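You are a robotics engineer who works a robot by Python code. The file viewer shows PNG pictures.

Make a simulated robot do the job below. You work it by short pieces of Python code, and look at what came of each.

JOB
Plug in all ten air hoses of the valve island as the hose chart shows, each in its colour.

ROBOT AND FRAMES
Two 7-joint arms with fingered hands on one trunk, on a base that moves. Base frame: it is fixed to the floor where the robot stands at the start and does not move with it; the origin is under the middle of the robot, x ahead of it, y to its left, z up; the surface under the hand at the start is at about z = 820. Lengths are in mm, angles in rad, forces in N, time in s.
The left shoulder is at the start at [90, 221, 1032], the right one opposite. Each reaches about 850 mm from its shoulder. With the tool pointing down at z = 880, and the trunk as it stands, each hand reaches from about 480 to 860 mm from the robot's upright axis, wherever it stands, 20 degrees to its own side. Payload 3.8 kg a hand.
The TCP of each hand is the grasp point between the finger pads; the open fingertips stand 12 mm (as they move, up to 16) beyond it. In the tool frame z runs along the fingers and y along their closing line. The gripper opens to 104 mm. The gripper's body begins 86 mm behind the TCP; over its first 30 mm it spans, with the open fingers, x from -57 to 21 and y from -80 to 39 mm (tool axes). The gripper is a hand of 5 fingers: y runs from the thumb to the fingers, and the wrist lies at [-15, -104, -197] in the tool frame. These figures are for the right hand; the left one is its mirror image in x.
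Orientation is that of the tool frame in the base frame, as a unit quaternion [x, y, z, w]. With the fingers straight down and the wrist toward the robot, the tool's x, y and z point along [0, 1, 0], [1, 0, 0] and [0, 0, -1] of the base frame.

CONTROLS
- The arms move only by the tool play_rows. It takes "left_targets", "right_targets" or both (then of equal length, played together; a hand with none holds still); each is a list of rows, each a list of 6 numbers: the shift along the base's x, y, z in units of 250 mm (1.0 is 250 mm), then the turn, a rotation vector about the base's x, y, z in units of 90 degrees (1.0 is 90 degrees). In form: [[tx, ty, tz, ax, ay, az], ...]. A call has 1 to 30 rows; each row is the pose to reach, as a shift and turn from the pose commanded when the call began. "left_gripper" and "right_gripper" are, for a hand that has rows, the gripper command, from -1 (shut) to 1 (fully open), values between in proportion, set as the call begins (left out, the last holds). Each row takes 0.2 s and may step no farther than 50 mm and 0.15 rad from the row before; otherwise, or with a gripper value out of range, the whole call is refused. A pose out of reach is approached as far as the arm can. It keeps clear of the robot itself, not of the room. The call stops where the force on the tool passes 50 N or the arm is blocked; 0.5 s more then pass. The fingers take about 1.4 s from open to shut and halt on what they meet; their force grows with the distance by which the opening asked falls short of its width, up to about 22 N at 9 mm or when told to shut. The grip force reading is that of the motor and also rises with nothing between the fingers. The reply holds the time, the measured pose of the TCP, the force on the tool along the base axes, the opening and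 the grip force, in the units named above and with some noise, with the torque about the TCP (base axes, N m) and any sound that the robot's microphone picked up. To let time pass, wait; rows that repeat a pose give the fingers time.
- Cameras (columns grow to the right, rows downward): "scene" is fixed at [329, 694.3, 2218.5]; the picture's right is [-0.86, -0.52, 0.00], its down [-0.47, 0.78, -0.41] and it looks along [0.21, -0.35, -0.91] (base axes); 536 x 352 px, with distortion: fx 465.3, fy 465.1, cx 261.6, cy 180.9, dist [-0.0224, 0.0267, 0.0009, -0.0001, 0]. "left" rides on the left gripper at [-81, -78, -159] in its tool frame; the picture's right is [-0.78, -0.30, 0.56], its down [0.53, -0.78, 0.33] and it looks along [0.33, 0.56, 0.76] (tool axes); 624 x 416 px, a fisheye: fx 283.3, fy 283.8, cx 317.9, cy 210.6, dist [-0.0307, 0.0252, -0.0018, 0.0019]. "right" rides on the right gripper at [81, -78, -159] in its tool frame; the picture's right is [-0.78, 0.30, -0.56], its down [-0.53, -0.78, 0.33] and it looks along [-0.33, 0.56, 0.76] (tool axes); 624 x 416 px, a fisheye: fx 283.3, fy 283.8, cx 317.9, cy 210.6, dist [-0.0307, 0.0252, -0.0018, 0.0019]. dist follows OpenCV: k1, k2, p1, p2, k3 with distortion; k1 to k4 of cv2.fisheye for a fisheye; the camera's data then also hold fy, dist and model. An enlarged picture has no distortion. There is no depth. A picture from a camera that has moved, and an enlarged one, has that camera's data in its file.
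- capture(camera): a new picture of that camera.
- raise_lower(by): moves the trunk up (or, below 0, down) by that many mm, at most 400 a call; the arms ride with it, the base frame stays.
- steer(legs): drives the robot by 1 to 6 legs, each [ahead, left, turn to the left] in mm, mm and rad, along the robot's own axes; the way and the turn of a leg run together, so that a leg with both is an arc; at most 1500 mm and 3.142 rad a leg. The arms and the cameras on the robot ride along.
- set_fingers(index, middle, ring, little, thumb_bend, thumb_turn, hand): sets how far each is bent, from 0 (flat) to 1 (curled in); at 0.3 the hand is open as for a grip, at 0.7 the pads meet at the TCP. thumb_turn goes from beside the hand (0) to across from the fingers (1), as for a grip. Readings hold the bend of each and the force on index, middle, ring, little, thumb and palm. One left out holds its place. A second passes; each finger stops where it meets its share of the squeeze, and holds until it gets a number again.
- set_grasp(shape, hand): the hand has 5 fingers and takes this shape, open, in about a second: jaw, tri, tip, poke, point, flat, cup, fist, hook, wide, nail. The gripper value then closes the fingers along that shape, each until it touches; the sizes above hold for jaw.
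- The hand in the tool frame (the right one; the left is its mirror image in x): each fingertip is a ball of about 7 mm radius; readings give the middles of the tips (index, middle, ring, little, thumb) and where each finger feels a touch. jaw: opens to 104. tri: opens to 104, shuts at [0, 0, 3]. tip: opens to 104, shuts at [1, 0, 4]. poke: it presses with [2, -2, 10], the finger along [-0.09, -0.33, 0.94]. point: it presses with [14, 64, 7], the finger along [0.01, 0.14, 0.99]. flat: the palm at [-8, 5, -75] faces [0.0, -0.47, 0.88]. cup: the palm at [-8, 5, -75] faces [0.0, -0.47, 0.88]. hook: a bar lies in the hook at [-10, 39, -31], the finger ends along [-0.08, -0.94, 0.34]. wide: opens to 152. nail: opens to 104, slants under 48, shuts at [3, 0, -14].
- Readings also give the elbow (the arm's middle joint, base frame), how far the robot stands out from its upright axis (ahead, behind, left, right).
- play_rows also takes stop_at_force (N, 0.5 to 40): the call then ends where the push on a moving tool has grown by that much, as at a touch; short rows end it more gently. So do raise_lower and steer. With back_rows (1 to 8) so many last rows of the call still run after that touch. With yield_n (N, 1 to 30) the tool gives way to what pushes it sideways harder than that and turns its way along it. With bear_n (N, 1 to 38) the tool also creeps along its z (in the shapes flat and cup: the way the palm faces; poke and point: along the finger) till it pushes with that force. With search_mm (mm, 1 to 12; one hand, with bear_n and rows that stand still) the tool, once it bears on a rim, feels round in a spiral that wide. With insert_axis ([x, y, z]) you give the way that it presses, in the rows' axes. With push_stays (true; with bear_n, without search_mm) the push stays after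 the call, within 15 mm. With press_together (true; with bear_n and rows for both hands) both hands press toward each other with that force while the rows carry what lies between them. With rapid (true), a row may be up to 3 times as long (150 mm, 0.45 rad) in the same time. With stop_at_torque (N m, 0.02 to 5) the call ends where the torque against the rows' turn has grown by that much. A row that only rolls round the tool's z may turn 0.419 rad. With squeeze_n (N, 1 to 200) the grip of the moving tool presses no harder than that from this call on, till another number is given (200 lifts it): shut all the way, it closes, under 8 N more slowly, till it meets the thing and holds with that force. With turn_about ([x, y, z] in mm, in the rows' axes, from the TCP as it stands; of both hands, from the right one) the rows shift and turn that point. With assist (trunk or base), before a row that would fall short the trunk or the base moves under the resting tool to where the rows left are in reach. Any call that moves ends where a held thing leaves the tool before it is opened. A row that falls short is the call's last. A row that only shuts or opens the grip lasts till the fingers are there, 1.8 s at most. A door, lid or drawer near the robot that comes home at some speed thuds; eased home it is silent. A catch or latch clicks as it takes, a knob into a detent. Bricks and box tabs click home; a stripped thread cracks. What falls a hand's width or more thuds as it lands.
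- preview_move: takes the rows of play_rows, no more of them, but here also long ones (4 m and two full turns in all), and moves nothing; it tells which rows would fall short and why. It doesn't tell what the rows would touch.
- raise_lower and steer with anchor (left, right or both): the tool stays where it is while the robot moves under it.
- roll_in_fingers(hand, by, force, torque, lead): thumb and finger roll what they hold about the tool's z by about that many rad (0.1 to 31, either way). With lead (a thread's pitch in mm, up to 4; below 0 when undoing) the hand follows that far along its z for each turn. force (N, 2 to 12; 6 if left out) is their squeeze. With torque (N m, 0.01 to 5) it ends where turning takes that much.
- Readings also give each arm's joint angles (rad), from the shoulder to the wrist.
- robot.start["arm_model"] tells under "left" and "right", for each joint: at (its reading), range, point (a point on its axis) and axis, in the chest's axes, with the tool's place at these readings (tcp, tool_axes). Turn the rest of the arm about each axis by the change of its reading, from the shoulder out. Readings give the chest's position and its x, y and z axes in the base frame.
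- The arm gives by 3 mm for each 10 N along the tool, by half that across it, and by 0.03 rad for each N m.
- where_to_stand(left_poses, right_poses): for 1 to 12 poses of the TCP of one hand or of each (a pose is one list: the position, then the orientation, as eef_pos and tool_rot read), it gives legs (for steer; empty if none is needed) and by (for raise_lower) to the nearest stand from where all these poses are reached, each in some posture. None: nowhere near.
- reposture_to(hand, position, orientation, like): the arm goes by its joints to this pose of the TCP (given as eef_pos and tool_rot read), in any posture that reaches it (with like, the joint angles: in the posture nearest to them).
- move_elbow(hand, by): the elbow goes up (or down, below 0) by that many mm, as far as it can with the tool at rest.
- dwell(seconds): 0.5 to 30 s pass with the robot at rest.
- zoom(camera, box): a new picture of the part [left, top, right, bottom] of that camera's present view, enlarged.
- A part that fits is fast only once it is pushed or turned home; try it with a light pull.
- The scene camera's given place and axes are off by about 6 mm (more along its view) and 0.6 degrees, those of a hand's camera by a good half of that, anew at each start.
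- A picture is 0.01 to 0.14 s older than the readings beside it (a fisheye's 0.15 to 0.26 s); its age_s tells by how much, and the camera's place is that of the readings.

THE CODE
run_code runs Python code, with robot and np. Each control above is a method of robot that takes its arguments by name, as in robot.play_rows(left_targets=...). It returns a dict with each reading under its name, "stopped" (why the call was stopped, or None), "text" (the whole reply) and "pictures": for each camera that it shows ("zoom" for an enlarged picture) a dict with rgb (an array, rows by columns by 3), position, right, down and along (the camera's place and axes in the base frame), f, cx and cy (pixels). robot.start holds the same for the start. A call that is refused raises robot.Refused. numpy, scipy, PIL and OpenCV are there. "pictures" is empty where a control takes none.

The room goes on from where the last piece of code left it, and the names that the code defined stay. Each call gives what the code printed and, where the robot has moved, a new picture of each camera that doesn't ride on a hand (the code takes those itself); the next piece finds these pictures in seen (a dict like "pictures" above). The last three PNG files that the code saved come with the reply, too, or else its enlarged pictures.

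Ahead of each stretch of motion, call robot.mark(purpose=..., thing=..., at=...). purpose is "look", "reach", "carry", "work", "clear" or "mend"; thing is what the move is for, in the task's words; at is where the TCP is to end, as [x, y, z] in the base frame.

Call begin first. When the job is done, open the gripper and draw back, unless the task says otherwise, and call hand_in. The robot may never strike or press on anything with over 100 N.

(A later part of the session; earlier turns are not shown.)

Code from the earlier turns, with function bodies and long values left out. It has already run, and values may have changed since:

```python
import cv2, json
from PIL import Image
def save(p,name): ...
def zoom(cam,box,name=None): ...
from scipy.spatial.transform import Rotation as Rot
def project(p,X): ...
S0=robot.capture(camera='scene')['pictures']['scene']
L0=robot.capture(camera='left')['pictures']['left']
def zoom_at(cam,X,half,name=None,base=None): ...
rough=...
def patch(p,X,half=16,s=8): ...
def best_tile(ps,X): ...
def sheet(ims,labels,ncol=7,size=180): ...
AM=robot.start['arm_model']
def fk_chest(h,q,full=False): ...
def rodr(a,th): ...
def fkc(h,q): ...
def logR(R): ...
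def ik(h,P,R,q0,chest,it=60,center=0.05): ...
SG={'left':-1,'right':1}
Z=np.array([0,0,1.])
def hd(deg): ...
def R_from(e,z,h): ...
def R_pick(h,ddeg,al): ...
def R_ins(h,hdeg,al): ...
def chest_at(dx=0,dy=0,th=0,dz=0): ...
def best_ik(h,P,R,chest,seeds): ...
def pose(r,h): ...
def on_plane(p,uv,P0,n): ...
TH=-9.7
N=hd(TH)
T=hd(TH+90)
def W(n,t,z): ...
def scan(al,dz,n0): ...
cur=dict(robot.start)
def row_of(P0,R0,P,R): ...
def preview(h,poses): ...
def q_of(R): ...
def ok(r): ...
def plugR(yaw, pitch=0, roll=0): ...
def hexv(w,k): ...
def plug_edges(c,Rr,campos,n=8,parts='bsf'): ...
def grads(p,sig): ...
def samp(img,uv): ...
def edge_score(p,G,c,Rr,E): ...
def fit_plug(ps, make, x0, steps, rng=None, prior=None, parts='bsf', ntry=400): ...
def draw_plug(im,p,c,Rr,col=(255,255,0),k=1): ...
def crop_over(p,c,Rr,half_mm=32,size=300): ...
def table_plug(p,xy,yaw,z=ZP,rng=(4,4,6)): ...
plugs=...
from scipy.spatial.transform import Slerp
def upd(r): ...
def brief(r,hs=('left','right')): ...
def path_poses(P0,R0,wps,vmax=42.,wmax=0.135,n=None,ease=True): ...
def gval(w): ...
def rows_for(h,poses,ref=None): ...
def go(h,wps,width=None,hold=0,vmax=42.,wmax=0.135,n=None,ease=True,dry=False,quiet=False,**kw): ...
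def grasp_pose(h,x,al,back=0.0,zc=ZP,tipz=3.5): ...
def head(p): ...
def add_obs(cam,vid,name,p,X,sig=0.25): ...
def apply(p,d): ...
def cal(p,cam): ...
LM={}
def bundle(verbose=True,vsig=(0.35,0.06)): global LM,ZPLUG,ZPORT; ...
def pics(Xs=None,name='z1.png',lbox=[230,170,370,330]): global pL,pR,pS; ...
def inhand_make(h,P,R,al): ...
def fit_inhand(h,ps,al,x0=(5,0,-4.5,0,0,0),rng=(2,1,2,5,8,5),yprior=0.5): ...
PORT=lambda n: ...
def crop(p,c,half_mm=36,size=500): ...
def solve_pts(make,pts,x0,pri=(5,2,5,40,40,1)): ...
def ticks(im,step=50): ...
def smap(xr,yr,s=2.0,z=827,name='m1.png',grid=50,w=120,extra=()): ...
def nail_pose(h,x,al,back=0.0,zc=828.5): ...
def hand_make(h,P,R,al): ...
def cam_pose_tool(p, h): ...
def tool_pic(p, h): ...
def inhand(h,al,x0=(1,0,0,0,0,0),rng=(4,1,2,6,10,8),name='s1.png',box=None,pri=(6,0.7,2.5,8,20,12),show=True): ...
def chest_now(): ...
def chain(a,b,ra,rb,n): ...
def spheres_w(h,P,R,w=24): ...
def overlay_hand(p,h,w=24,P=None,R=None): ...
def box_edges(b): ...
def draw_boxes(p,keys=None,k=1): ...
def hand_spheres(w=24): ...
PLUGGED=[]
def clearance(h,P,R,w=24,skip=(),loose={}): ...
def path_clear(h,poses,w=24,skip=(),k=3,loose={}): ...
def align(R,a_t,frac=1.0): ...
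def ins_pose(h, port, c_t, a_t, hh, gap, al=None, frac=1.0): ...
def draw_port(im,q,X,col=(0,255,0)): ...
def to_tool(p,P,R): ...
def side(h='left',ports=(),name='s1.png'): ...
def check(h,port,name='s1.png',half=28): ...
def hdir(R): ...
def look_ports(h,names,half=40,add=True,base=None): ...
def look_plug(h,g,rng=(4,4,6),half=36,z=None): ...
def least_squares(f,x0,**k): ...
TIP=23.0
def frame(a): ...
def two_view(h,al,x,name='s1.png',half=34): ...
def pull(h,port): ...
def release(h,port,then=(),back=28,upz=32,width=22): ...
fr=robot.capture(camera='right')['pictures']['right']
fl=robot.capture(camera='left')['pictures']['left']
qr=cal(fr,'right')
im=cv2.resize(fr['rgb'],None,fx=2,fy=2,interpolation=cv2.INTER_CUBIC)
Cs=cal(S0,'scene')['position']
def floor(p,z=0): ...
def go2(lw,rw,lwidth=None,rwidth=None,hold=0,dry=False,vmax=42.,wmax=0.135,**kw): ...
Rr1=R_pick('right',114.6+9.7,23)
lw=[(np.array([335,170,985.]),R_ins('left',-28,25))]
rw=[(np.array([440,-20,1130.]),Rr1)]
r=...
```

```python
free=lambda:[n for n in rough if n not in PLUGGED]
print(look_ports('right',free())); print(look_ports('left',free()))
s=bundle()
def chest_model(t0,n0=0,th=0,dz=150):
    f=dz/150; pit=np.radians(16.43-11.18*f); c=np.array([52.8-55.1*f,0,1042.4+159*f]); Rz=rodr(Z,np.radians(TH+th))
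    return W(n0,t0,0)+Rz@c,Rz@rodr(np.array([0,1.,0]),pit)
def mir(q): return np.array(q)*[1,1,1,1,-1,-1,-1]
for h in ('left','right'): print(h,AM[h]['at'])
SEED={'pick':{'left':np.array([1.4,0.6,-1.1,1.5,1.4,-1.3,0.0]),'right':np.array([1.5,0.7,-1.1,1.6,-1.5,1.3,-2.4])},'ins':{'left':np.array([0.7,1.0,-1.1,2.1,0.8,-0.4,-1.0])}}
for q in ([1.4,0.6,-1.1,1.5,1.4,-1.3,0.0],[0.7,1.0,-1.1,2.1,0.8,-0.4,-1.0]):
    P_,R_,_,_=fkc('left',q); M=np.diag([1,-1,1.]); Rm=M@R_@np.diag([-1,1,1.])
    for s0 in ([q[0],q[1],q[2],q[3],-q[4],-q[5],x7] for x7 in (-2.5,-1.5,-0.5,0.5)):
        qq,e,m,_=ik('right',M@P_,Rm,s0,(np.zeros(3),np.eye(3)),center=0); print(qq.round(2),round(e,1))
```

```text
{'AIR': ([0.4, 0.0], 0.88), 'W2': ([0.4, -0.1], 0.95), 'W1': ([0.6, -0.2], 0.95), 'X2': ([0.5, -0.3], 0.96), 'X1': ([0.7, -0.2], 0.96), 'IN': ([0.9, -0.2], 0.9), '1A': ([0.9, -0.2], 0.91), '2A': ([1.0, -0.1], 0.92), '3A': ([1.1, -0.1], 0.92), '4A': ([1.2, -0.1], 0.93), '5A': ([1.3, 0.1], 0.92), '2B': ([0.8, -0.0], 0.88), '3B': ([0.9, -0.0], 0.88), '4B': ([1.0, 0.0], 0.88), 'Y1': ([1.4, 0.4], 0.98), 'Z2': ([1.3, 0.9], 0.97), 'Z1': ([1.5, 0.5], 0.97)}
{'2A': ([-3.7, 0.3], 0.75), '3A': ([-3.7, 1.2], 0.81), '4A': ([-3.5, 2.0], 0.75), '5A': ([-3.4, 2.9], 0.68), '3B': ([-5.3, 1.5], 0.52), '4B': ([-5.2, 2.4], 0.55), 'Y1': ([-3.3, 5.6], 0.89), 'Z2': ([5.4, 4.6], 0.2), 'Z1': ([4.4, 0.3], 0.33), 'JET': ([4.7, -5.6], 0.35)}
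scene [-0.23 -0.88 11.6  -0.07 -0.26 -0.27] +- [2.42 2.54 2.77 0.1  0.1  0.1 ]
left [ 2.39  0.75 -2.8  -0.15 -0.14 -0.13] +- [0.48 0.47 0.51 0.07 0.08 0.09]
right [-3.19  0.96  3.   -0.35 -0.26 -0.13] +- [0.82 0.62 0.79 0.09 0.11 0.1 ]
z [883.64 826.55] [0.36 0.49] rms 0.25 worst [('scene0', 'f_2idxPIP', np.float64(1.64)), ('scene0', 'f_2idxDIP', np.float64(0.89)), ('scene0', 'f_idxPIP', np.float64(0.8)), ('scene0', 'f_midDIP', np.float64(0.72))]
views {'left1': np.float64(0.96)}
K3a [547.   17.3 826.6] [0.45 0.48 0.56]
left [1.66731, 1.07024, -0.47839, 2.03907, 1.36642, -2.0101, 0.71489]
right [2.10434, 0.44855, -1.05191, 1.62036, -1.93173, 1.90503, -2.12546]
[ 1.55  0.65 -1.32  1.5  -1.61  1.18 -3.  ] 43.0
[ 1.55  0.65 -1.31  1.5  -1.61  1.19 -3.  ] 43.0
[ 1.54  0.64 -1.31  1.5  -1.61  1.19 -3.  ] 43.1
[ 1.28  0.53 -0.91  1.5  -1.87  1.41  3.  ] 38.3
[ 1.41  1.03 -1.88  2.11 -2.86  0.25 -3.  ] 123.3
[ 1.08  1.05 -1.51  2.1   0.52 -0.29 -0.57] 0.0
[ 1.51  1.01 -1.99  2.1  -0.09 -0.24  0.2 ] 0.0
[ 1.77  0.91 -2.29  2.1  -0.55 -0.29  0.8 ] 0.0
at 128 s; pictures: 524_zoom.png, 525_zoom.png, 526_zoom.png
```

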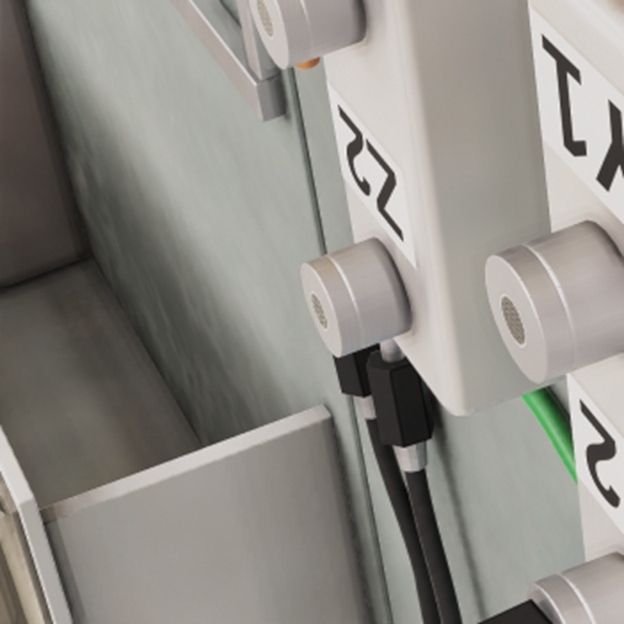

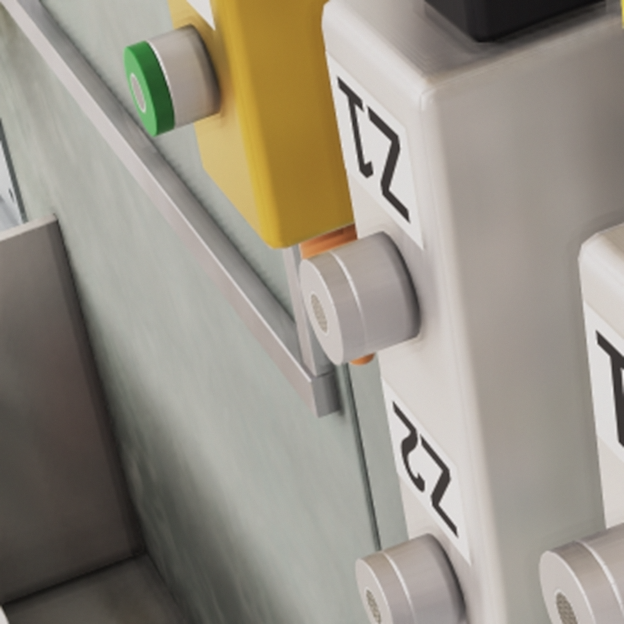

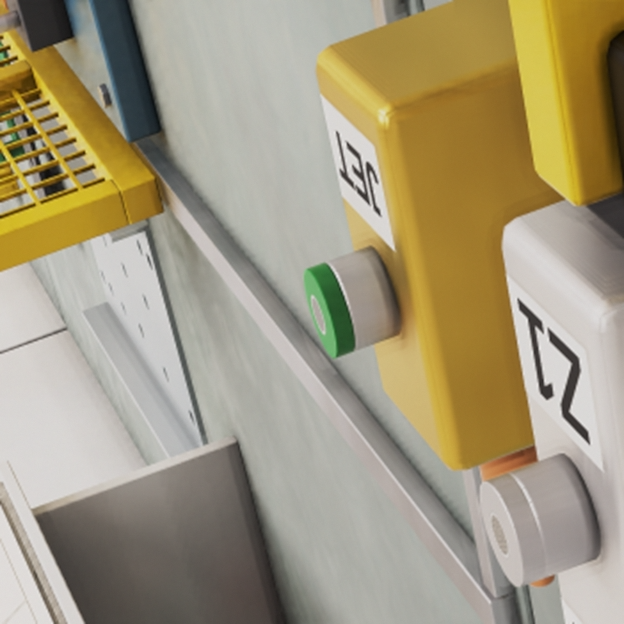

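```python
def blank(): Image.fromarray(np.zeros((8,8,3),np.uint8)).save('b.png')
def base_now(): return cur['robot x, y, heading']
def as_from(stand,poses):
    t0,n0,th=stand; b=base_now(); Rb=rodr(Z,b[2]); Rs=rodr(Z,np.radians(TH+th)); M=Rb@Rs.T
    return [(np.array([b[0],b[1],0])+M@(np.array(P)-W(n0,t0,0)),M@R) for P,R in poses]
def short(r):
    l=r['text'].split('\n')[0]; return 'ok' if l.startswith('every') else l[l.find('row'):][:170]
def ins_nom(h,port,hh,al=18,gap=-11):
    a=np.radians(al); at=np.array([SG[h]*np.cos(a),0,np.sin(a)]); return ins_pose(h,port,np.array([SG[h]*3.2,-.7,-12.5])+4*at,at,hh,gap)
def seq_pick_ins(h,x,port,hh,al=23):
    Pg,Rg=nail_pose(h,x,al,back=4); Pi,Ri=ins_nom(h,port,hh); mid=Slerp([0,1],Rot.from_matrix([Rg,Ri]))
    return [(Pg+[0,0,80],Rg),(Pg,Rg),(Pg+[0,0,60],Rg),((Pg+Pi)/2+[0,0,130],mid(0.5).as_matrix()),(Pi+[0,0,70],Ri),(Pi,Ri)]
for hh in [10,15,20,25]:
    print(hh,clearance('right',*ins_nom('right','2B',hh))[:3],clearance('right',*ins_nom('right','2B',hh),w=34)[:1])
for stand in [(500,0,0),(560,0,0),(560,40,0),(640,0,0)]:
    a=seq_pick_ins('right',plugs['K1a'],'2B',20); print(stand,'K1a',short(preview('right',as_from(stand,a))))
    for d in (149,120,95):
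        b=seq_pick_ins('right',(615,480,d),'W2',0); print('   K1b',d,short(preview('right',as_from(stand,a+b))))
blank()
```

```text
10 [(-0.2, 'P1B', 'idx'), (8.4, 'c2B', 'thumb'), (9.9, 'c3B', 'thumb')] [(-3.4, 'P1B', 'idx')]
15 [(1.9, 'P1B', 'idx'), (8.4, 'c2B', 'thumb'), (9.9, 'c3B', 'thumb')] [(-0.6, 'P1B', 'idx')]
20 [(2.7, 'isl', 'cam'), (4.1, 'P1B', 'idx'), (8.4, 'c2B', 'thumb')] [(2.3, 'P1B', 'idx')]
25 [(-8.9, 'isl', 'cam'), (6.5, 'P1B', 'idx'), (8.4, 'c2B', 'thumb')] [(-8.9, 'isl', 'cam')]
(500, 0, 0) K1a row 5, 6 (row 5: joint 5, 7 at its end (1 is at the shoulder); short by 70.0 mm and 0.471 rad; another posture of the arm reaches the last pose; with assist the robot loo
   K1b 149 row 5, 6, 7, 8, 9, 11, 12 (row 5: joint 5, 7 at its end (1 is at the shoulder); short by 70.0 mm and 0.471 rad; another posture of the arm reaches the last pose; with ass
   K1b 120 row 5, 6, 7, 11, 12 (row 5: joint 5, 7 at its end (1 is at the shoulder); short by 70.0 mm and 0.471 rad; another posture of the arm reaches the last pose; with assist th
   K1b 95 row 5, 6, 7, 11, 12 (row 5: joint 5, 7 at its end (1 is at the shoulder); short by 70.0 mm and 0.471 rad; another posture of the arm reaches the last pose; with assist th
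(560, 0, 0) K1a row 5, 6 (row 5: joint 5, 7 at its end (1 is at the shoulder); short by 69.0 mm and 0.471 rad; another posture of the arm reaches the last pose; with assist the robot loo
   K1b 149 row 5, 6, 7, 8, 9, 10, 11, 12 (row 5: joint 5, 7 at its end (1 is at the shoulder); short by 69.0 mm and 0.471 rad; another posture of the arm reaches the last pose; with
   K1b 120 row 5, 6, 7, 11, 12 (row 5: joint 5, 7 at its end (1 is at the shoulder); short by 69.0 mm and 0.471 rad; another posture of the arm reaches the last pose; with assist th
   K1b 95 row 5, 6, 7, 11, 12 (row 5: joint 5, 7 at its end (1 is at the shoulder); short by 69.0 mm and 0.471 rad; another posture of the arm reaches the last pose; with assist th
(560, 40, 0) K1a row 5, 6 (row 5: joint 3, 5, 7 at its end (1 is at the shoulder); short by 76.0 mm and 0.524 rad; another posture of the arm reaches the last pose; with assist the robot 
   K1b 149 row 5, 6, 7, 8, 9, 10, 11, 12 (row 5: joint 3, 5, 7 at its end (1 is at the shoulder); short by 76.0 mm and 0.524 rad; another posture of the arm reaches the last pose; w
   K1b 120 row 5, 6, 7, 11, 12 (row 5: joint 3, 5, 7 at its end (1 is at the shoulder); short by 76.0 mm and 0.524 rad; another posture of the arm reaches the last pose; with assist
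   K1b 95 row 5, 6, 7, 11, 12 (row 5: joint 3, 5, 7 at its end (1 is at the shoulder); short by 76.0 mm and 0.524 rad; another posture of the arm reaches the last pose; with assist
(640, 0, 0) K1a row 2, 3, 4, 5, 6 (row 2: joint 7 at its end (1 is at the shoulder); short by 66.0 mm and 0.0 rad; another posture of the arm reaches the last pose; with assist the robot
   K1b 149 row 2, 3, 4, 5, 6, 7, 8, 9, 10, 11, 12 (row 2: joint 7 at its end (1 is at the shoulder); short by 66.0 mm and 0.0 rad; another posture of the arm reaches the last pose; 
   K1b 120 row 2, 3, 4, 5, 6, 7, 8, 9, 10, 11, 12 (row 2: joint 7 at its end (1 is at the shoulder); short by 66.0 mm and 0.0 rad; another posture of the arm reaches the last pose; 
   K1b 95 row 2, 3, 4, 5, 6, 7, 11, 12 (row 2: joint 7 at its end (1 is at the shoulder); short by 66.0 mm and 0.0 rad; another posture of the arm reaches the last pose; with assis
at 128 s; pictures: scene, b.png
```

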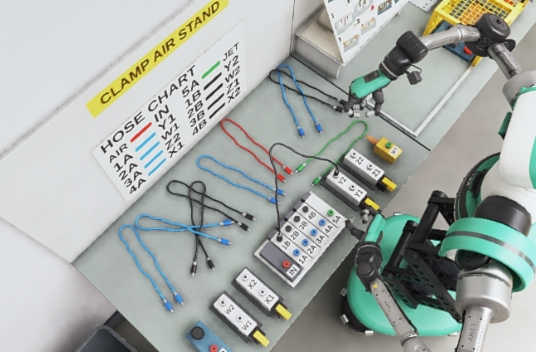

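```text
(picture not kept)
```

```python
def track(h,q,poses,ch,center=0.02,verbose=False):
    q=np.array(q,float); P,R,_,_=fkc(h,q); P=ch[0]+ch[1]@P; R=ch[1]@R; out=[]
    for w in poses:
        worst=0; mm=9
        for p,r in path_poses(P,R,[w],vmax=40,wmax=0.15,ease=False):
            q,e,m,pts=ik(h,p,r,q,ch,it=14,center=center); worst=max(worst,e); mm=min(mm,m)
        P,R=w; out.append((round(worst),round(mm,2)))
        if verbose: print('   ',round(worst),round(mm,2),q.round(2),'elbow n,t,z',round(pts[3]@N),round(pts[3]@T),round(pts[3][2]))
    return q,out
qf=np.array([1.5,0.8,-1.1,1.9,1.6,-1.2,0.7])
for stand in [(500,0,0),(560,0,0),(640,0,0)]:
    ch=chest_model(*stand); a=seq_pick_ins('right',plugs['K1a'],'2B',18)
    q0=ik('right',*a[0],qf,ch)[0]; print(stand); q,out=track('right',q0,a,ch,verbose=stand[0]==560); print(out)
    for d in (149,120,95):
        b=seq_pick_ins('right',(615,480,d),'W2',0); q2,out=track('right',q,b,ch); print('   K1b',d,out,q2.round(2))
blank()
```

```text
(500, 0, 0)
[(0, np.float64(0.59)), (0, np.float64(0.51)), (0, np.float64(0.55)), (0, np.float64(0.46)), (0, np.float64(0.22)), (0, np.float64(0.31))]
   K1b 149 [(0, np.float64(0.36)), (0, np.float64(0.51)), (0, np.float64(0.56)), (0, np.float64(0.68)), (0, np.float64(0.46)), (0, np.float64(0.53))] [ 1.3   0.27 -1.95  1.9  -0.38 -1.07  0.4 ]
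   K1b 120 [(0, np.float64(0.35)), (0, np.float64(0.63)), (0, np.float64(0.65)), (0, np.float64(0.6)), (0, np.float64(0.47)), (0, np.float64(0.53))] [ 0.99  0.34 -1.67  1.9  -0.45 -0.96  0.11]
   K1b 95 [(0, np.float64(0.33)), (0, np.float64(0.43)), (0, np.float64(0.5)), (0, np.float64(0.55)), (0, np.float64(0.47)), (0, np.float64(0.53))] [ 0.94  0.34 -1.63  1.9  -0.46 -0.94  0.06]
(560, 0, 0)
    0 0.76 [ 1.27  0.36 -1.34  1.23  1.42 -0.81  0.28] elbow n,t,z 301 263 1095
    0 0.69 [ 1.15  0.29 -1.35  1.06  1.44 -0.7   0.12] elbow n,t,z 292 284 1062
    0 0.72 [ 1.24  0.35 -1.34  1.2   1.42 -0.78  0.25] elbow n,t,z 299 267 1087
    0 0.43 [ 1.31  1.05 -1.38  2.09  1.08 -0.56 -0.14] elbow n,t,z 200 101 1145
    84 0.0 [ 1.48  1.64 -1.9   2.21  2.86 -0.33 -3.  ] elbow n,t,z 44 46 1187
    171 0.0 [ 1.13  1.53 -1.74  2.1   2.86 -0.3  -3.  ] elbow n,t,z 70 48 1173
[(0, np.float64(0.76)), (0, np.float64(0.69)), (0, np.float64(0.72)), (0, np.float64(0.43)), (84, np.float64(0.0)), (171, np.float64(0.0))]
   K1b 149 [(0, np.float64(0.4)), (0, np.float64(0.69)), (0, np.float64(0.73)), (0, np.float64(0.56)), (0, np.float64(0.31)), (0, np.float64(0.39))] [ 1.2   0.51 -1.88  2.05 -0.48 -0.98  0.33]
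   K1b 120 [(0, np.float64(0.31)), (0, np.float64(0.89)), (0, np.float64(0.92)), (0, np.float64(0.47)), (0, np.float64(0.32)), (0, np.float64(0.39))] [ 1.26  0.49 -1.93  2.05 -0.47 -1.    0.38]
   K1b 95 [(129, np.float64(0.0)), (129, np.float64(0.0)), (129, np.float64(0.0)), (218, np.float64(0.0)), (209, np.float64(0.0)), (0, np.float64(0.05))] [ 1.48  0.39 -2.13  2.05  2.71  1.09 -2.56]
(640, 0, 0)
[(0, np.float64(0.95)), (0, np.float64(0.88)), (0, np.float64(0.91)), (0, np.float64(0.44)), (47, np.float64(0.0)), (193, np.float64(0.0))]
   K1b 149 [(0, np.float64(0.02)), (0, np.float64(0.59)), (0, np.float64(0.67)), (0, np.float64(0.45)), (0, np.float64(0.17)), (0, np.float64(0.24))] [ 1.03  0.83 -1.72  2.19 -0.59 -0.79  0.26]
   K1b 120 [(1, np.float64(0.0)), (0, np.float64(0.83)), (0, np.float64(0.88)), (0, np.float64(0.35)), (0, np.float64(0.17)), (0, np.float64(0.24))] [ 1.13  0.81 -1.82  2.19 -0.6  -0.82  0.33]
   K1b 95 [(215, np.float64(0.0)), (123, np.float64(0.0)), (126, np.float64(0.0)), (240, np.float64(0.0)), (227, np.float64(0.0)), (0, np.float64(0.2))] [ 1.61  0.61 -2.31  2.19  2.55  1.03 -2.43]
at 128 s; pictures: b.png
```

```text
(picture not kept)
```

```python
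def drive(t0,n0=0,th=0,**kw):
    b=base_now(); d=rodr(Z,-b[2])@(W(n0,t0,0)-np.array([b[0],b[1],0])); w=np.radians(TH+th)-b[2]
    V=np.eye(2) if abs(w)<1e-4 else np.array([[np.sin(w),-(1-np.cos(w))],[1-np.cos(w),np.sin(w)]])/w
    a=np.linalg.solve(V,d[:2]); r=upd(robot.steer(legs=[[float(a[0]),float(a[1]),float(w)]],**kw)); brief(r)
    b=base_now(); print('base n,t,th',round(np.r_[b[:2],0]@N,1),round(np.r_[b[:2],0]@T,1),round(np.degrees(b[2])-TH,2)); return r
Pg,Rg=nail_pose('right',plugs['K1a'],23,back=4)
robot.mark(purpose='reach',thing='black hose plug for 2B',at=[float(v) for v in Pg])
r=drive(500)
print(r['chest position'],chest_model(500)[0].round(1))
print(look_ports('right',free(),add=False)); blank()
```

```text
t 131.2 stopped None
  left pos [441.5, 599.6, 985.9] F [0.2, 0.6, 0.4] w 22.2 ff [0.0, 0.0, 0.0, 0.0, 0.0, 0.0] q [0.66, 1.89, -1.16, 2.48, 0.08, 0.45, -0.3]
  right pos [515.6, 395.5, 1129.9] F [0.1, -0.2, 0.2] w 21.7 ff [0.0, 0.0, 0.0, 0.1, 0.1, 0.0] q [1.52, 0.83, -1.1, 1.98, -1.55, 1.2, -2.46]
base n,t,th -1.1 491.7 0.02
[79.1, 489.1, 1202.7] [  82.   493.2 1201.4]
{'AIR': ([-0.4, 2.9], 0.89), 'W2': ([-0.3, 3.0], 0.97), 'W1': ([-0.3, 3.0], 0.97), 'X2': ([-0.1, 2.9], 0.97), 'X1': ([-0.2, 2.9], 0.98), 'IN': ([-0.1, 2.7], 0.93), '1A': ([-0.0, 2.5], 0.94), '2B': ([0.2, 2.5], 0.89)}
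at 131 s; pictures: scene, b.png
```

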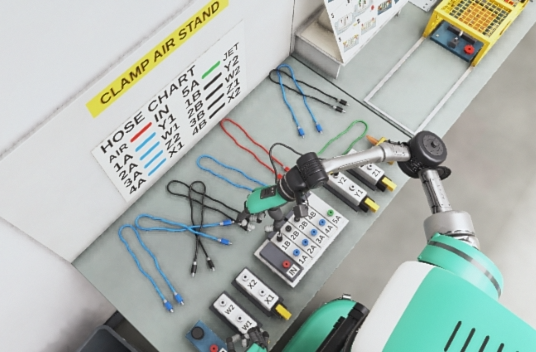

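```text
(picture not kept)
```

```python
def fkw(h,q,ch=None):
    ch=ch or chest_now(); P,R,pts,_=fkc(h,q); return ch[0]+ch[1]@P,ch[1]@R,ch[0]+pts@ch[1].T
Pt=Pg+[0,0,110]
qt,e,m,pts=ik('right',Pt,Rg,qf,chest_now()); print(qt.round(2),e,m,pts[3].round())
q0=np.array(cur['right_joint angles'])
for s_ in np.linspace(0,1,9):
    P_,R_,pts=fkw('right',q0+(qt-q0)*s_); X,rr,_=spheres_w('right',P_,R_); XL,rl,_=spheres_w('left',*pose(cur,'left'))
    print(round(s_,2),'tcp n,t,z',round(P_@N),round(P_@T),round(P_[2]),'low',round((X[:,2]-rr).min()),'nmax',round((X@N+rr).max()),'to left',round((np.linalg.norm(X[:,None]-XL[None],axis=2)-rr[:,None]-rl[None]).min()))
blank()
```

```text
[ 1.35  0.19 -1.37  1.12  1.4  -0.82  0.37] 5.670909266947852e-13 0.5937985471578358 [ 353.  191. 1115.]
0.0 tcp n,t,z 440 477 1129 low 1136 nmax 509 to left 237
0.12 tcp n,t,z 416 555 1185 low 1158 nmax 494 to left 209
0.25 tcp n,t,z 442 595 1258 low 1182 nmax 538 to left 228
0.38 tcp n,t,z 517 602 1302 low 1197 nmax 605 to left 253
0.5 tcp n,t,z 612 590 1283 low 1146 nmax 619 to left 288
0.62 tcp n,t,z 682 578 1202 low 1069 nmax 681 to left 296
0.75 tcp n,t,z 698 578 1090 low 1046 nmax 692 to left 229
0.88 tcp n,t,z 656 593 987 low 982 nmax 689 to left 186
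1.0 tcp n,t,z 576 621 924 low 931 nmax 645 to left 189
at 131 s; pictures: b.png
```

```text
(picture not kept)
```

```python
Pt=Pg+[0,0,90]; qt,e,m,pts=ik('right',Pt,Rg,qf,chest_now())
r=upd(robot.reposture_to(hand='right',position=[float(v) for v in Pt],orientation=q_of(Rg),like=[float(v) for v in qt])); brief(r); print(r['right_elbow'],Pt.round(1))
print(look_ports('right',free(),add=False))
ims=[]
for n in ['K1a','K1b','B1a','B1b']:
    x,sc,im,p=look_plug('right',plugs[n]); print(n,x.round(1),(x-plugs[n]).round(1),round(sc,2)); ims.append(cv2.resize(im,(208,208)))
Image.fromarray(np.hstack([robot.capture(camera='right')['pictures']['right']['rgb'],np.vstack([np.hstack(ims[:2]),np.hstack(ims[2:])])])).save('s1.png')
a=seq_pick_ins('right',plugs['K1a'],'2B',18); print(short(preview('right',a[1:])))
```

```text
t 135.3 stopped None
  left pos [441.3, 598.6, 986.2] F [0.3, 0.8, 0.0] w 22.2 ff [0.0, 0.1, 0.1, 0.0, 0.0, 0.0] q [0.66, 1.89, -1.16, 2.48, 0.08, 0.45, -0.3]
  right pos [673.1, 514.3, 903.3] F [0.4, 0.6, -0.8] w 21.7 ff [0.0, 0.0, 0.0, 0.0, 0.0, 0.1] q [1.27, 0.17, -1.31, 1.09, 1.34, -0.83, 0.33]
[348.7, 197.1, 1096.0] [672.2 514.9 904.4]
{'AIR': ([-2.1, 0.8], 0.85), 'W2': ([-1.4, 0.3], 0.97), 'W1': ([-1.8, 0.3], 0.97)}
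K1a [669.4 513.8 115.5] [-1.9 -0.9  0.9] 0.28
K1b [634.4 475.3 148.9] [-1.5 -0.7 -0.1] 0.33
B1a [672.4 646.2 165.4] [-1.6 -4.8  5.4] 0.17
B1b [659.7 612.8 158.5] [-1.3 -4.2 -1.5] 0.19
ok
at 135 s; pictures: scene, s1.png
```

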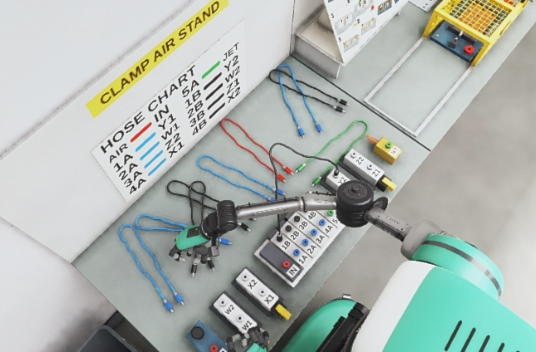

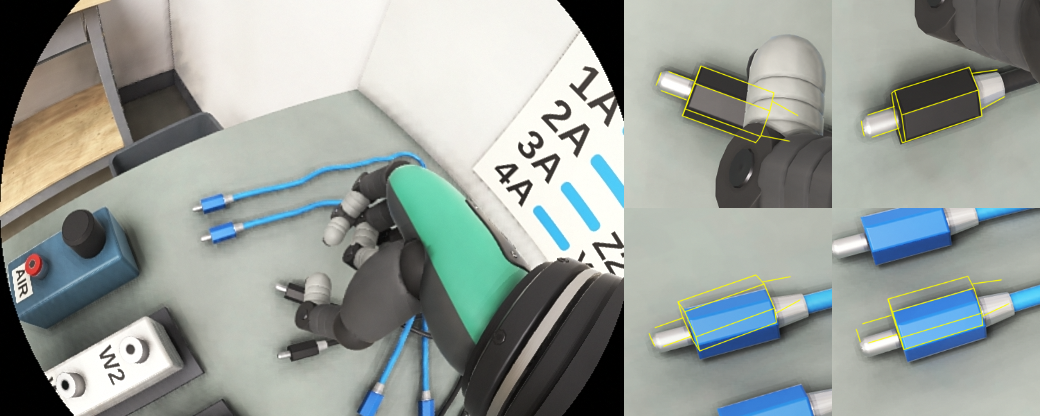

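```python
def descend(h,x,al=23,back=4,lat=0.0,loose={},look=True,box=None,via=()):
    Pg,Rg=nail_pose(h,x,al,back=back); Pg=Pg+Rg[:,1]*lat
    print('clear',clearance(h,Pg,Rg,w=35,skip=('table',),loose=loose)[:3])
    r=go(h,list(via)+[(Pg+[0,0,30],Rg),(Pg+[0,0,14],Rg)],vmax=24,quiet=True)
    r=go(h,[(Pg+[0,0,-3.0],Rg)],vmax=4.5,stop_at_force=3,quiet=True); P,R=pose(cur,h)
    print('pos',P,'F',r[h+'_ft_force'],'w',r[h+'_gripper_width'],'stopped' if r['stopped'] else 'NO TOUCH',r[h+'_finger forces'])
    if look: return peek(h,al,x0=(back+1,-lat,0,0,0,0),rng=(5,3,1.5,10,4,8),pri=(8,20,1.5,20,5,12))
def peek(h,al,x0,rng=(3,1,3,8,10,15),pri=(6,0.7,2.5,10,20,40),name='s1.png'):
    c_t,a_t,x,im=inhand(h,al,x0=x0,rng=rng,pri=pri,name=None)
    wide=zoom(h,[215,160,425,370] if h=='left' else [211,160,421,370])['rgb']
    Image.fromarray(np.hstack([cv2.resize(wide,(440,440),interpolation=cv2.INTER_AREA),cv2.resize(im,(440,440),interpolation=cv2.INTER_AREA)])).save(name); return c_t,a_t,x
def nail_pose(h,x,al,back=0.0,zc=828.5):
    R=R_pick(h,x[2],al); c=np.array([x[0],x[1],zc])-hd(x[2])*back
    return c-R@np.array([SG[h]*2.0,-1.0,-14.5]),R
c_t,a_t,x=descend('right',(669.8,514.0,115),lat=0.5,loose={'K1b':(634.6,475.5,149)})
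```

```text
clear [(-2.5, 'K1b', 'thumb'), (76.9, 'X', 'thumb'), (85.7, 'W', 'thumb')]
pos [671.1 515.5 814.6] F [0.0, 0.1, 2.2] w 21.8 stopped [0.0, 0.0, 0.1, 0.1, 2.0, 0.1]
in hand [ 1.2  0.4 -1.1  1.2 -1.4  0.4] score 0.40 centre [  3.9  -1.1 -11. ] axis [ 0.93  -0.02   0.367] alpha 21.5
at 139 s; pictures: scene, s1.png
```

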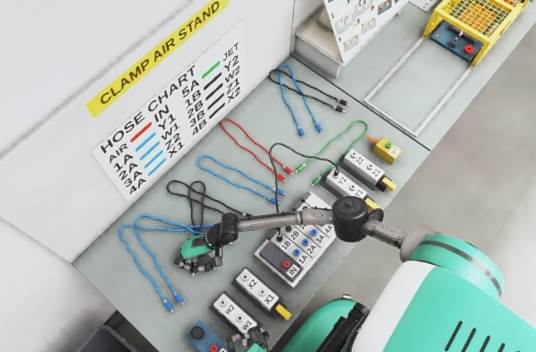

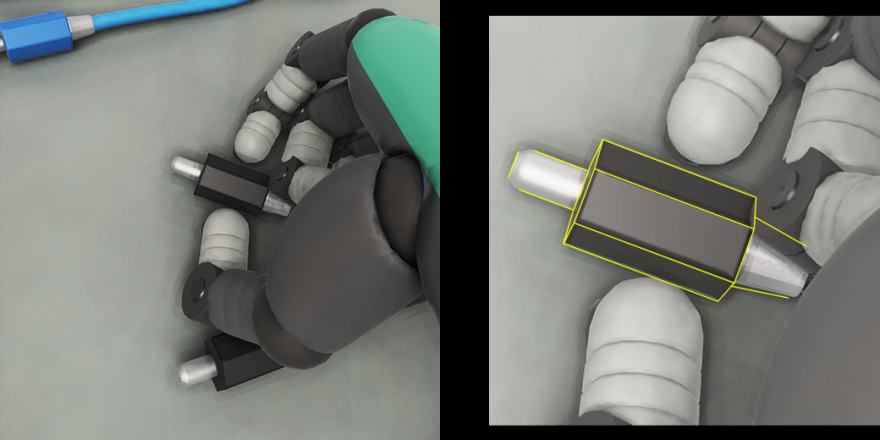

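```python
def shut(h):
    r=upd(robot.play_rows(**{h+'_targets':[[0,0,0,0,0,0]],h+'_gripper':-1})); print('shut: t',r['time'],'w',r[h+'_gripper_width'],'motor',r[h+'_finger_force'],r[h+'_finger forces'],r.get(h+'_touch'),'F',r[h+'_ft_force'],r[h+'_eef_pos']); return r
r=shut('right')
c_t,a_t,x=peek('right',23,x)
P,R=pose(cur,'right')
Ph,Rh=ins_pose('right','2B',c_t,a_t,18,14,al=18,frac=0.0); mid=Slerp([0,1],Rot.from_matrix([R,Rh]))
wps=[(P+[0,0,22],R),(W(520,575,930),mid(0.3).as_matrix()),(W(415,480,1000),mid(0.8).as_matrix()),(W(388,385,985),Rh),(Ph+W(-14,-4,22),Rh),(Ph,Rh)]
ps=path_poses(P,R,wps,vmax=10,wmax=0.04); print(path_clear('right',ps[3:],k=4)); r=go('right',wps,dry=True)
```

```text
shut: t 140.1 w 11.3 motor 10.3 [8.0, 0.0, 0.0, 0.0, 8.4, 0.1] [[2.9, 8.1, -12.6], None, None, None, [2.8, -7.5, -14.3]] F [0.7, 0.0, 1.3] [671.2, 515.7, 814.6]
in hand [ 1.7  0.1 -0.   5.9 -1.  12.4] score 0.37 centre [  4.7  -0.8 -11.8] axis [ 0.922 -0.103  0.373] alpha 21.9
[(7.9, 'P1B', 'idx', 60), (14.6, 'isl', 'cam', 60), (14.7, 'h1B', 'idx', 60), (30.7, 'c2B', 'thumb', 60)]
19 rows: right hand would fall short: row 15 (row 15: joint 4 at its end (1 is at the shoulder); short by 39.0 mm and 0.14 rad; another posture of the arm reaches the last pose; with assist the robot looks for a place from which the rows are in reach)
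at 140 s; pictures: scene, s1.png
```

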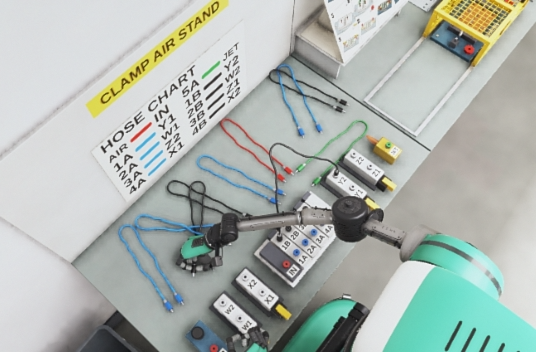

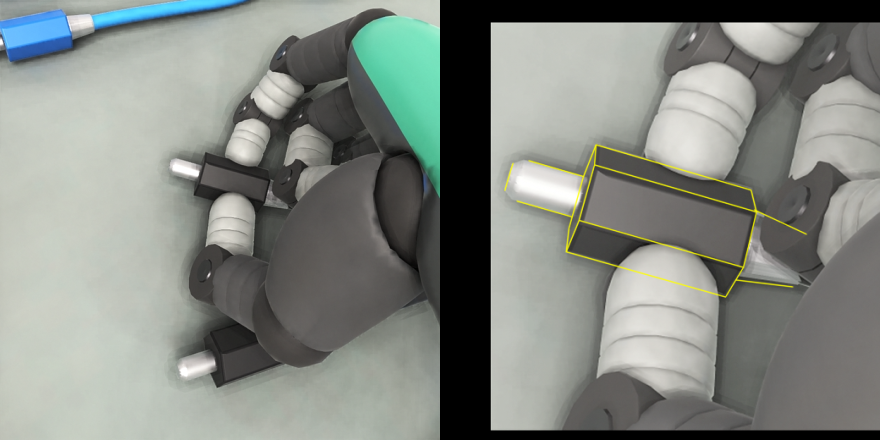

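```python
wps=[(P+[0,0,22],R),(W(520,575,925),mid(0.3).as_matrix()),(W(425,480,965),mid(0.75).as_matrix()),(W(404,392,950),mid(0.97).as_matrix()),(Ph+W(-10,0,10),Rh),(Ph,Rh)]
ps=path_poses(P,R,wps,vmax=10,wmax=0.04); print(path_clear('right',ps[3:],k=5)); r=go('right',wps,dry=True)
def hand_gap(ps,h):
    o='left' if h=='right' else 'right'; XL,rl,_=spheres_w(o,*pose(cur,o)); best=1e9
    for P_,R_ in ps:
        X,rr,_=spheres_w(h,P_,R_); best=min(best,(np.linalg.norm(X[:,None]-XL[None],axis=2)-rr[:,None]-rl[None]).min())
    return round(best)
print('hands',hand_gap(ps,'right')); blank()
```

```text
[(7.9, 'P1B', 'idx', 55), (14.6, 'isl', 'cam', 55), (14.7, 'h1B', 'idx', 55), (30.7, 'c2B', 'thumb', 55), (33.9, 'table', 'thumb', 0)]
18 rows: every row is in reach
hands 114
at 140 s; pictures: scene, b.png
```

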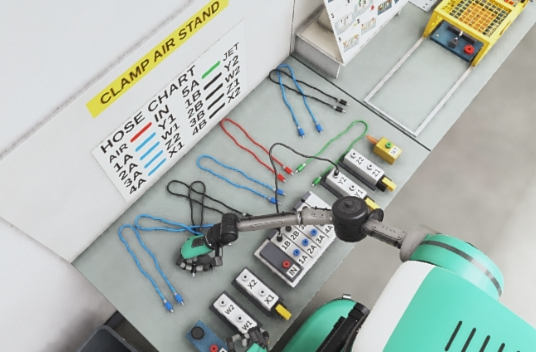

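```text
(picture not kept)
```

```python
robot.mark(purpose='carry',thing='black hose plug to 2B',at=[float(v) for v in Ph])
r=go('right',wps,hold=1,vmax=36,wmax=0.12); print(r['right_elbow'],r['right_finger_force'])
c_t,a_t,x,im=inhand('right',23,x0=x,rng=(3,1,3,10,14,20),name=None,pri=(6,0.7,2.5,10,20,40))
cs,make=two_view('right',23,x)
P,R=pose(cur,'right'); print('tip',(P+R@(c_t+TIP*a_t)-LM['2B']).round(1),'axis',(R@a_t).round(3))
```

```text
t 145.1 stopped None
  right pos [496.4, 278.1, 920.4] F [-0.5, 0.8, -1.1] w 9.0 ff [9.1, 0.1, 0.1, 0.0, 8.8, 0.0] q [-0.08, 1.16, -0.38, 2.18, -0.98, 0.26, 0.46]
  > right_touch: [[1.4, 5.6, -8.9], -, -, -, [2.1, -8.1, -10.2]]
  > right joints allow a turn about the tool's z of: [1.92, -2.094]
[41.0, 1.7, 1070.2] 9.8
in hand [  3.    0.7  -3.9  -2.6 -26.6   6.5] score 0.44 centre [ 4.5 -1.4 -7.8] axis [ 0.997  0.04  -0.063] alpha -3.6
[[136, 176], [207, 227], [350, 330], [406, 371]]
[[332, 368], [307, 326], [252, 233], [229, 194]]
tip [-4.7  1.3 13.5] axis [-0.371 -0.011 -0.929]
at 147 s; pictures: scene, s1.png
```

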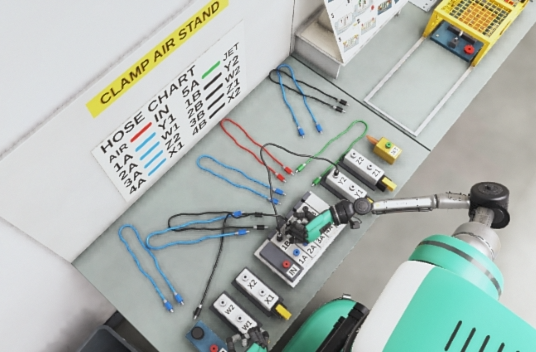

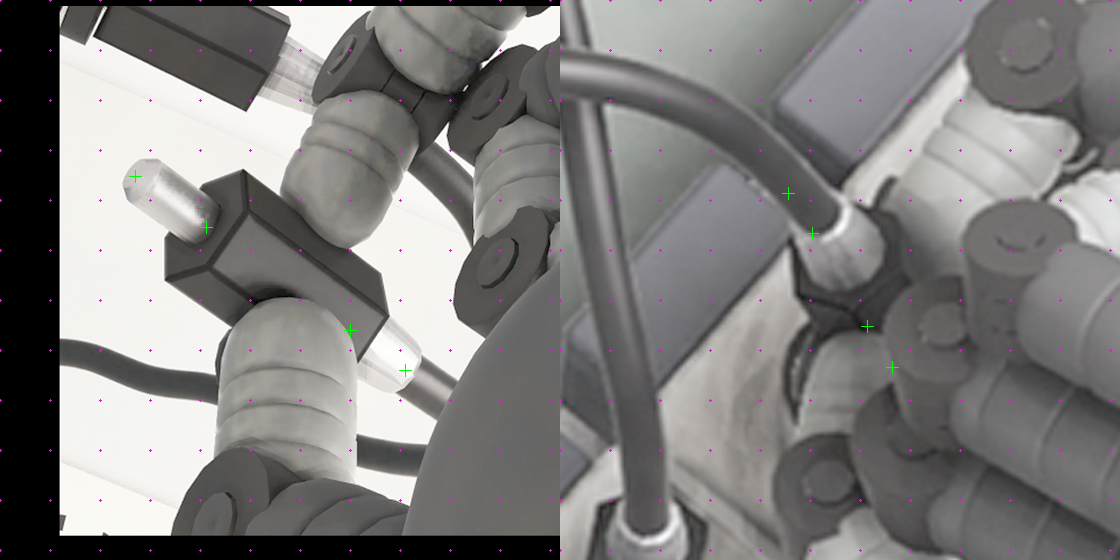

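```python
print(brief(cur) if 'brief' in globals() else cur)
blank()
```

```text
t 145.1 stopped None
  left pos [441.1, 598.5, 986.3] F [-0.1, -0.5, 0.7] w 22.2 ff [0.0, 0.0, 0.0, 0.0, 0.0, 0.0] q [0.66, 1.89, -1.16, 2.48, 0.08, 0.45, -0.3]
  right pos [496.4, 278.1, 920.4] F [-0.5, 0.8, -1.1] w 9.0 ff [9.1, 0.1, 0.1, 0.0, 8.8, 0.0] q [-0.08, 1.16, -0.38, 2.18, -0.98, 0.26, 0.46]
  > right_touch: [[1.4, 5.6, -8.9], -, -, -, [2.1, -8.1, -10.2]]
  > right joints allow a turn about the tool's z of: [1.92, -2.094]
None
at 147 s; pictures: b.png
```

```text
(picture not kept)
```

```python
h='right'
check(h,'2B',name='s1.png',half=34)
p=robot.capture(camera='right')['pictures']['right']; Image.fromarray(p['rgb']).resize((1248,832),Image.LANCZOS).save('s2.png')
p=robot.capture(camera='scene')['pictures']['scene']; 
z=zoom('scene',[120,150,420,350]); Image.fromarray(z['rgb']).save('s3.png'); print(z['rgb'].shape)
print(LM['2B'],LM['1B'],pose(cur,h))
```

```text
(351, 536, 3)
[484.10549855 273.94743617 883.64460316] [491.27986689 314.19109531 883.64406061] (array([496.4, 278.1, 920.4]), array([[-3.06562931e-01, -1.38510519e-01,  9.41718645e-01],
       [-4.23547869e-02,  9.90360814e-01,  1.31876950e-01],
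       [-9.50907588e-01,  5.42291753e-04, -3.09474497e-01]]))
at 147 s; pictures: s1.png, s2.png, s3.png
```

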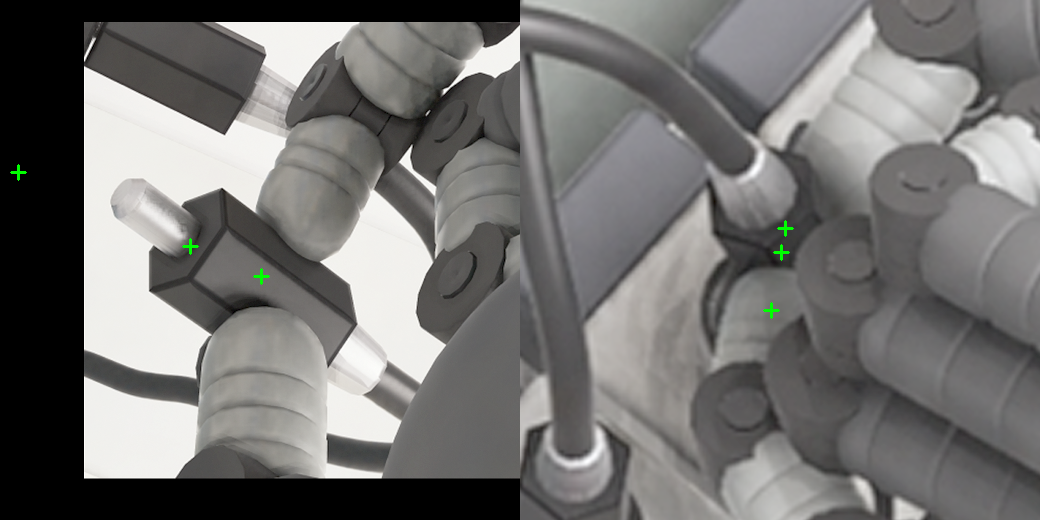

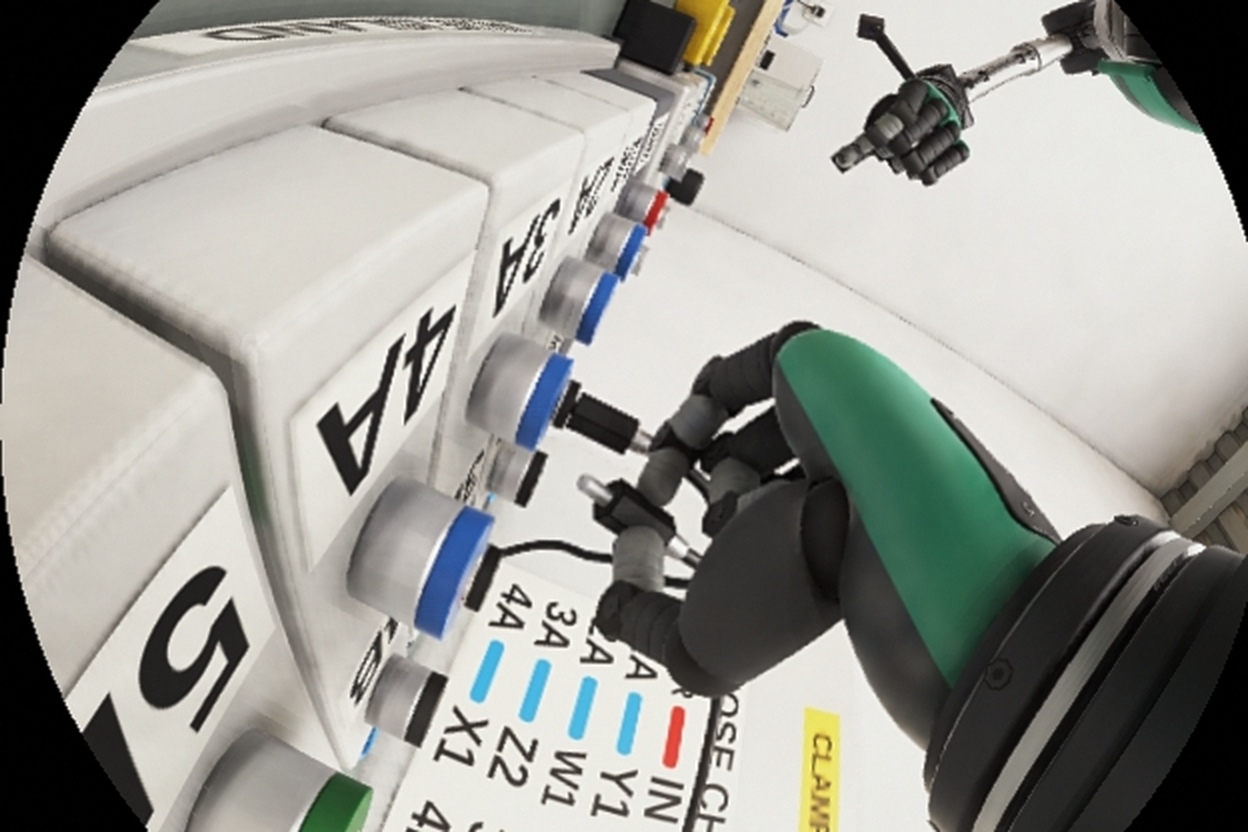

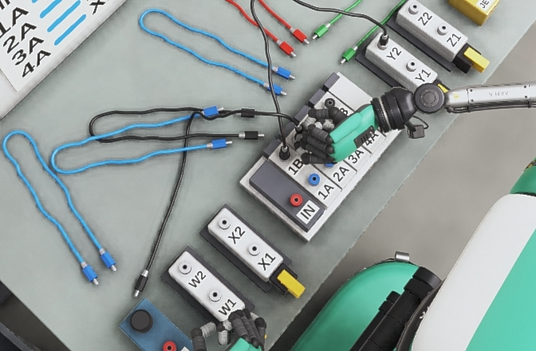

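```python
h='right'; P,R=pose(cur,h)
p=zoom(h,[232,185,362,315]); q=cal(p,h); im=(255*(p['rgb']/255.)**0.7).astype(np.uint8); print(im.shape)
for n in ('1B','2B','3B','3A','4A'): draw_port(im,q,LM[n])
Image.fromarray(cv2.resize(im,None,fx=2,fy=2,interpolation=cv2.INTER_CUBIC)).save('s1.png')
pS=cal(zoom_at('scene',(LM['2B']+LM['1B'])/2+[0,0,20],44,None,S0),'scene')
qq=crop(pS,(LM['2B']+LM['1B'])/2+[0,0,20],50,900); im=(255*(qq['rgb']/255.)**0.6).astype(np.uint8)
for n in ('1B','2B'):
    for dz in (0,24,34):
        u,v=project(qq,LM[n]+[0,0,dz]); cv2.drawMarker(im,(int(u),int(v)),(0,255,0),cv2.MARKER_CROSS,14,2); print(n,dz,u,v)
Image.fromarray(ticks(im)).save('s2.png')
print(q['position'],q['along'])
```

```text
(624, 624, 3)
1B 0 324.88044260817185 636.7206836702817
1B 24 333.0128434517489 572.7623555267053
1B 34 336.4797013191005 545.4967992202498
2B 0 557.4703406188178 373.83850800387245
2B 24 569.263920794751 306.2472908480895
2B 34 574.2904912225716 277.4390741516024
[335.7280037  175.61144259 889.41617308] [0.73962246 0.6680517  0.08243055]
at 147 s; pictures: s1.png, s2.png
```

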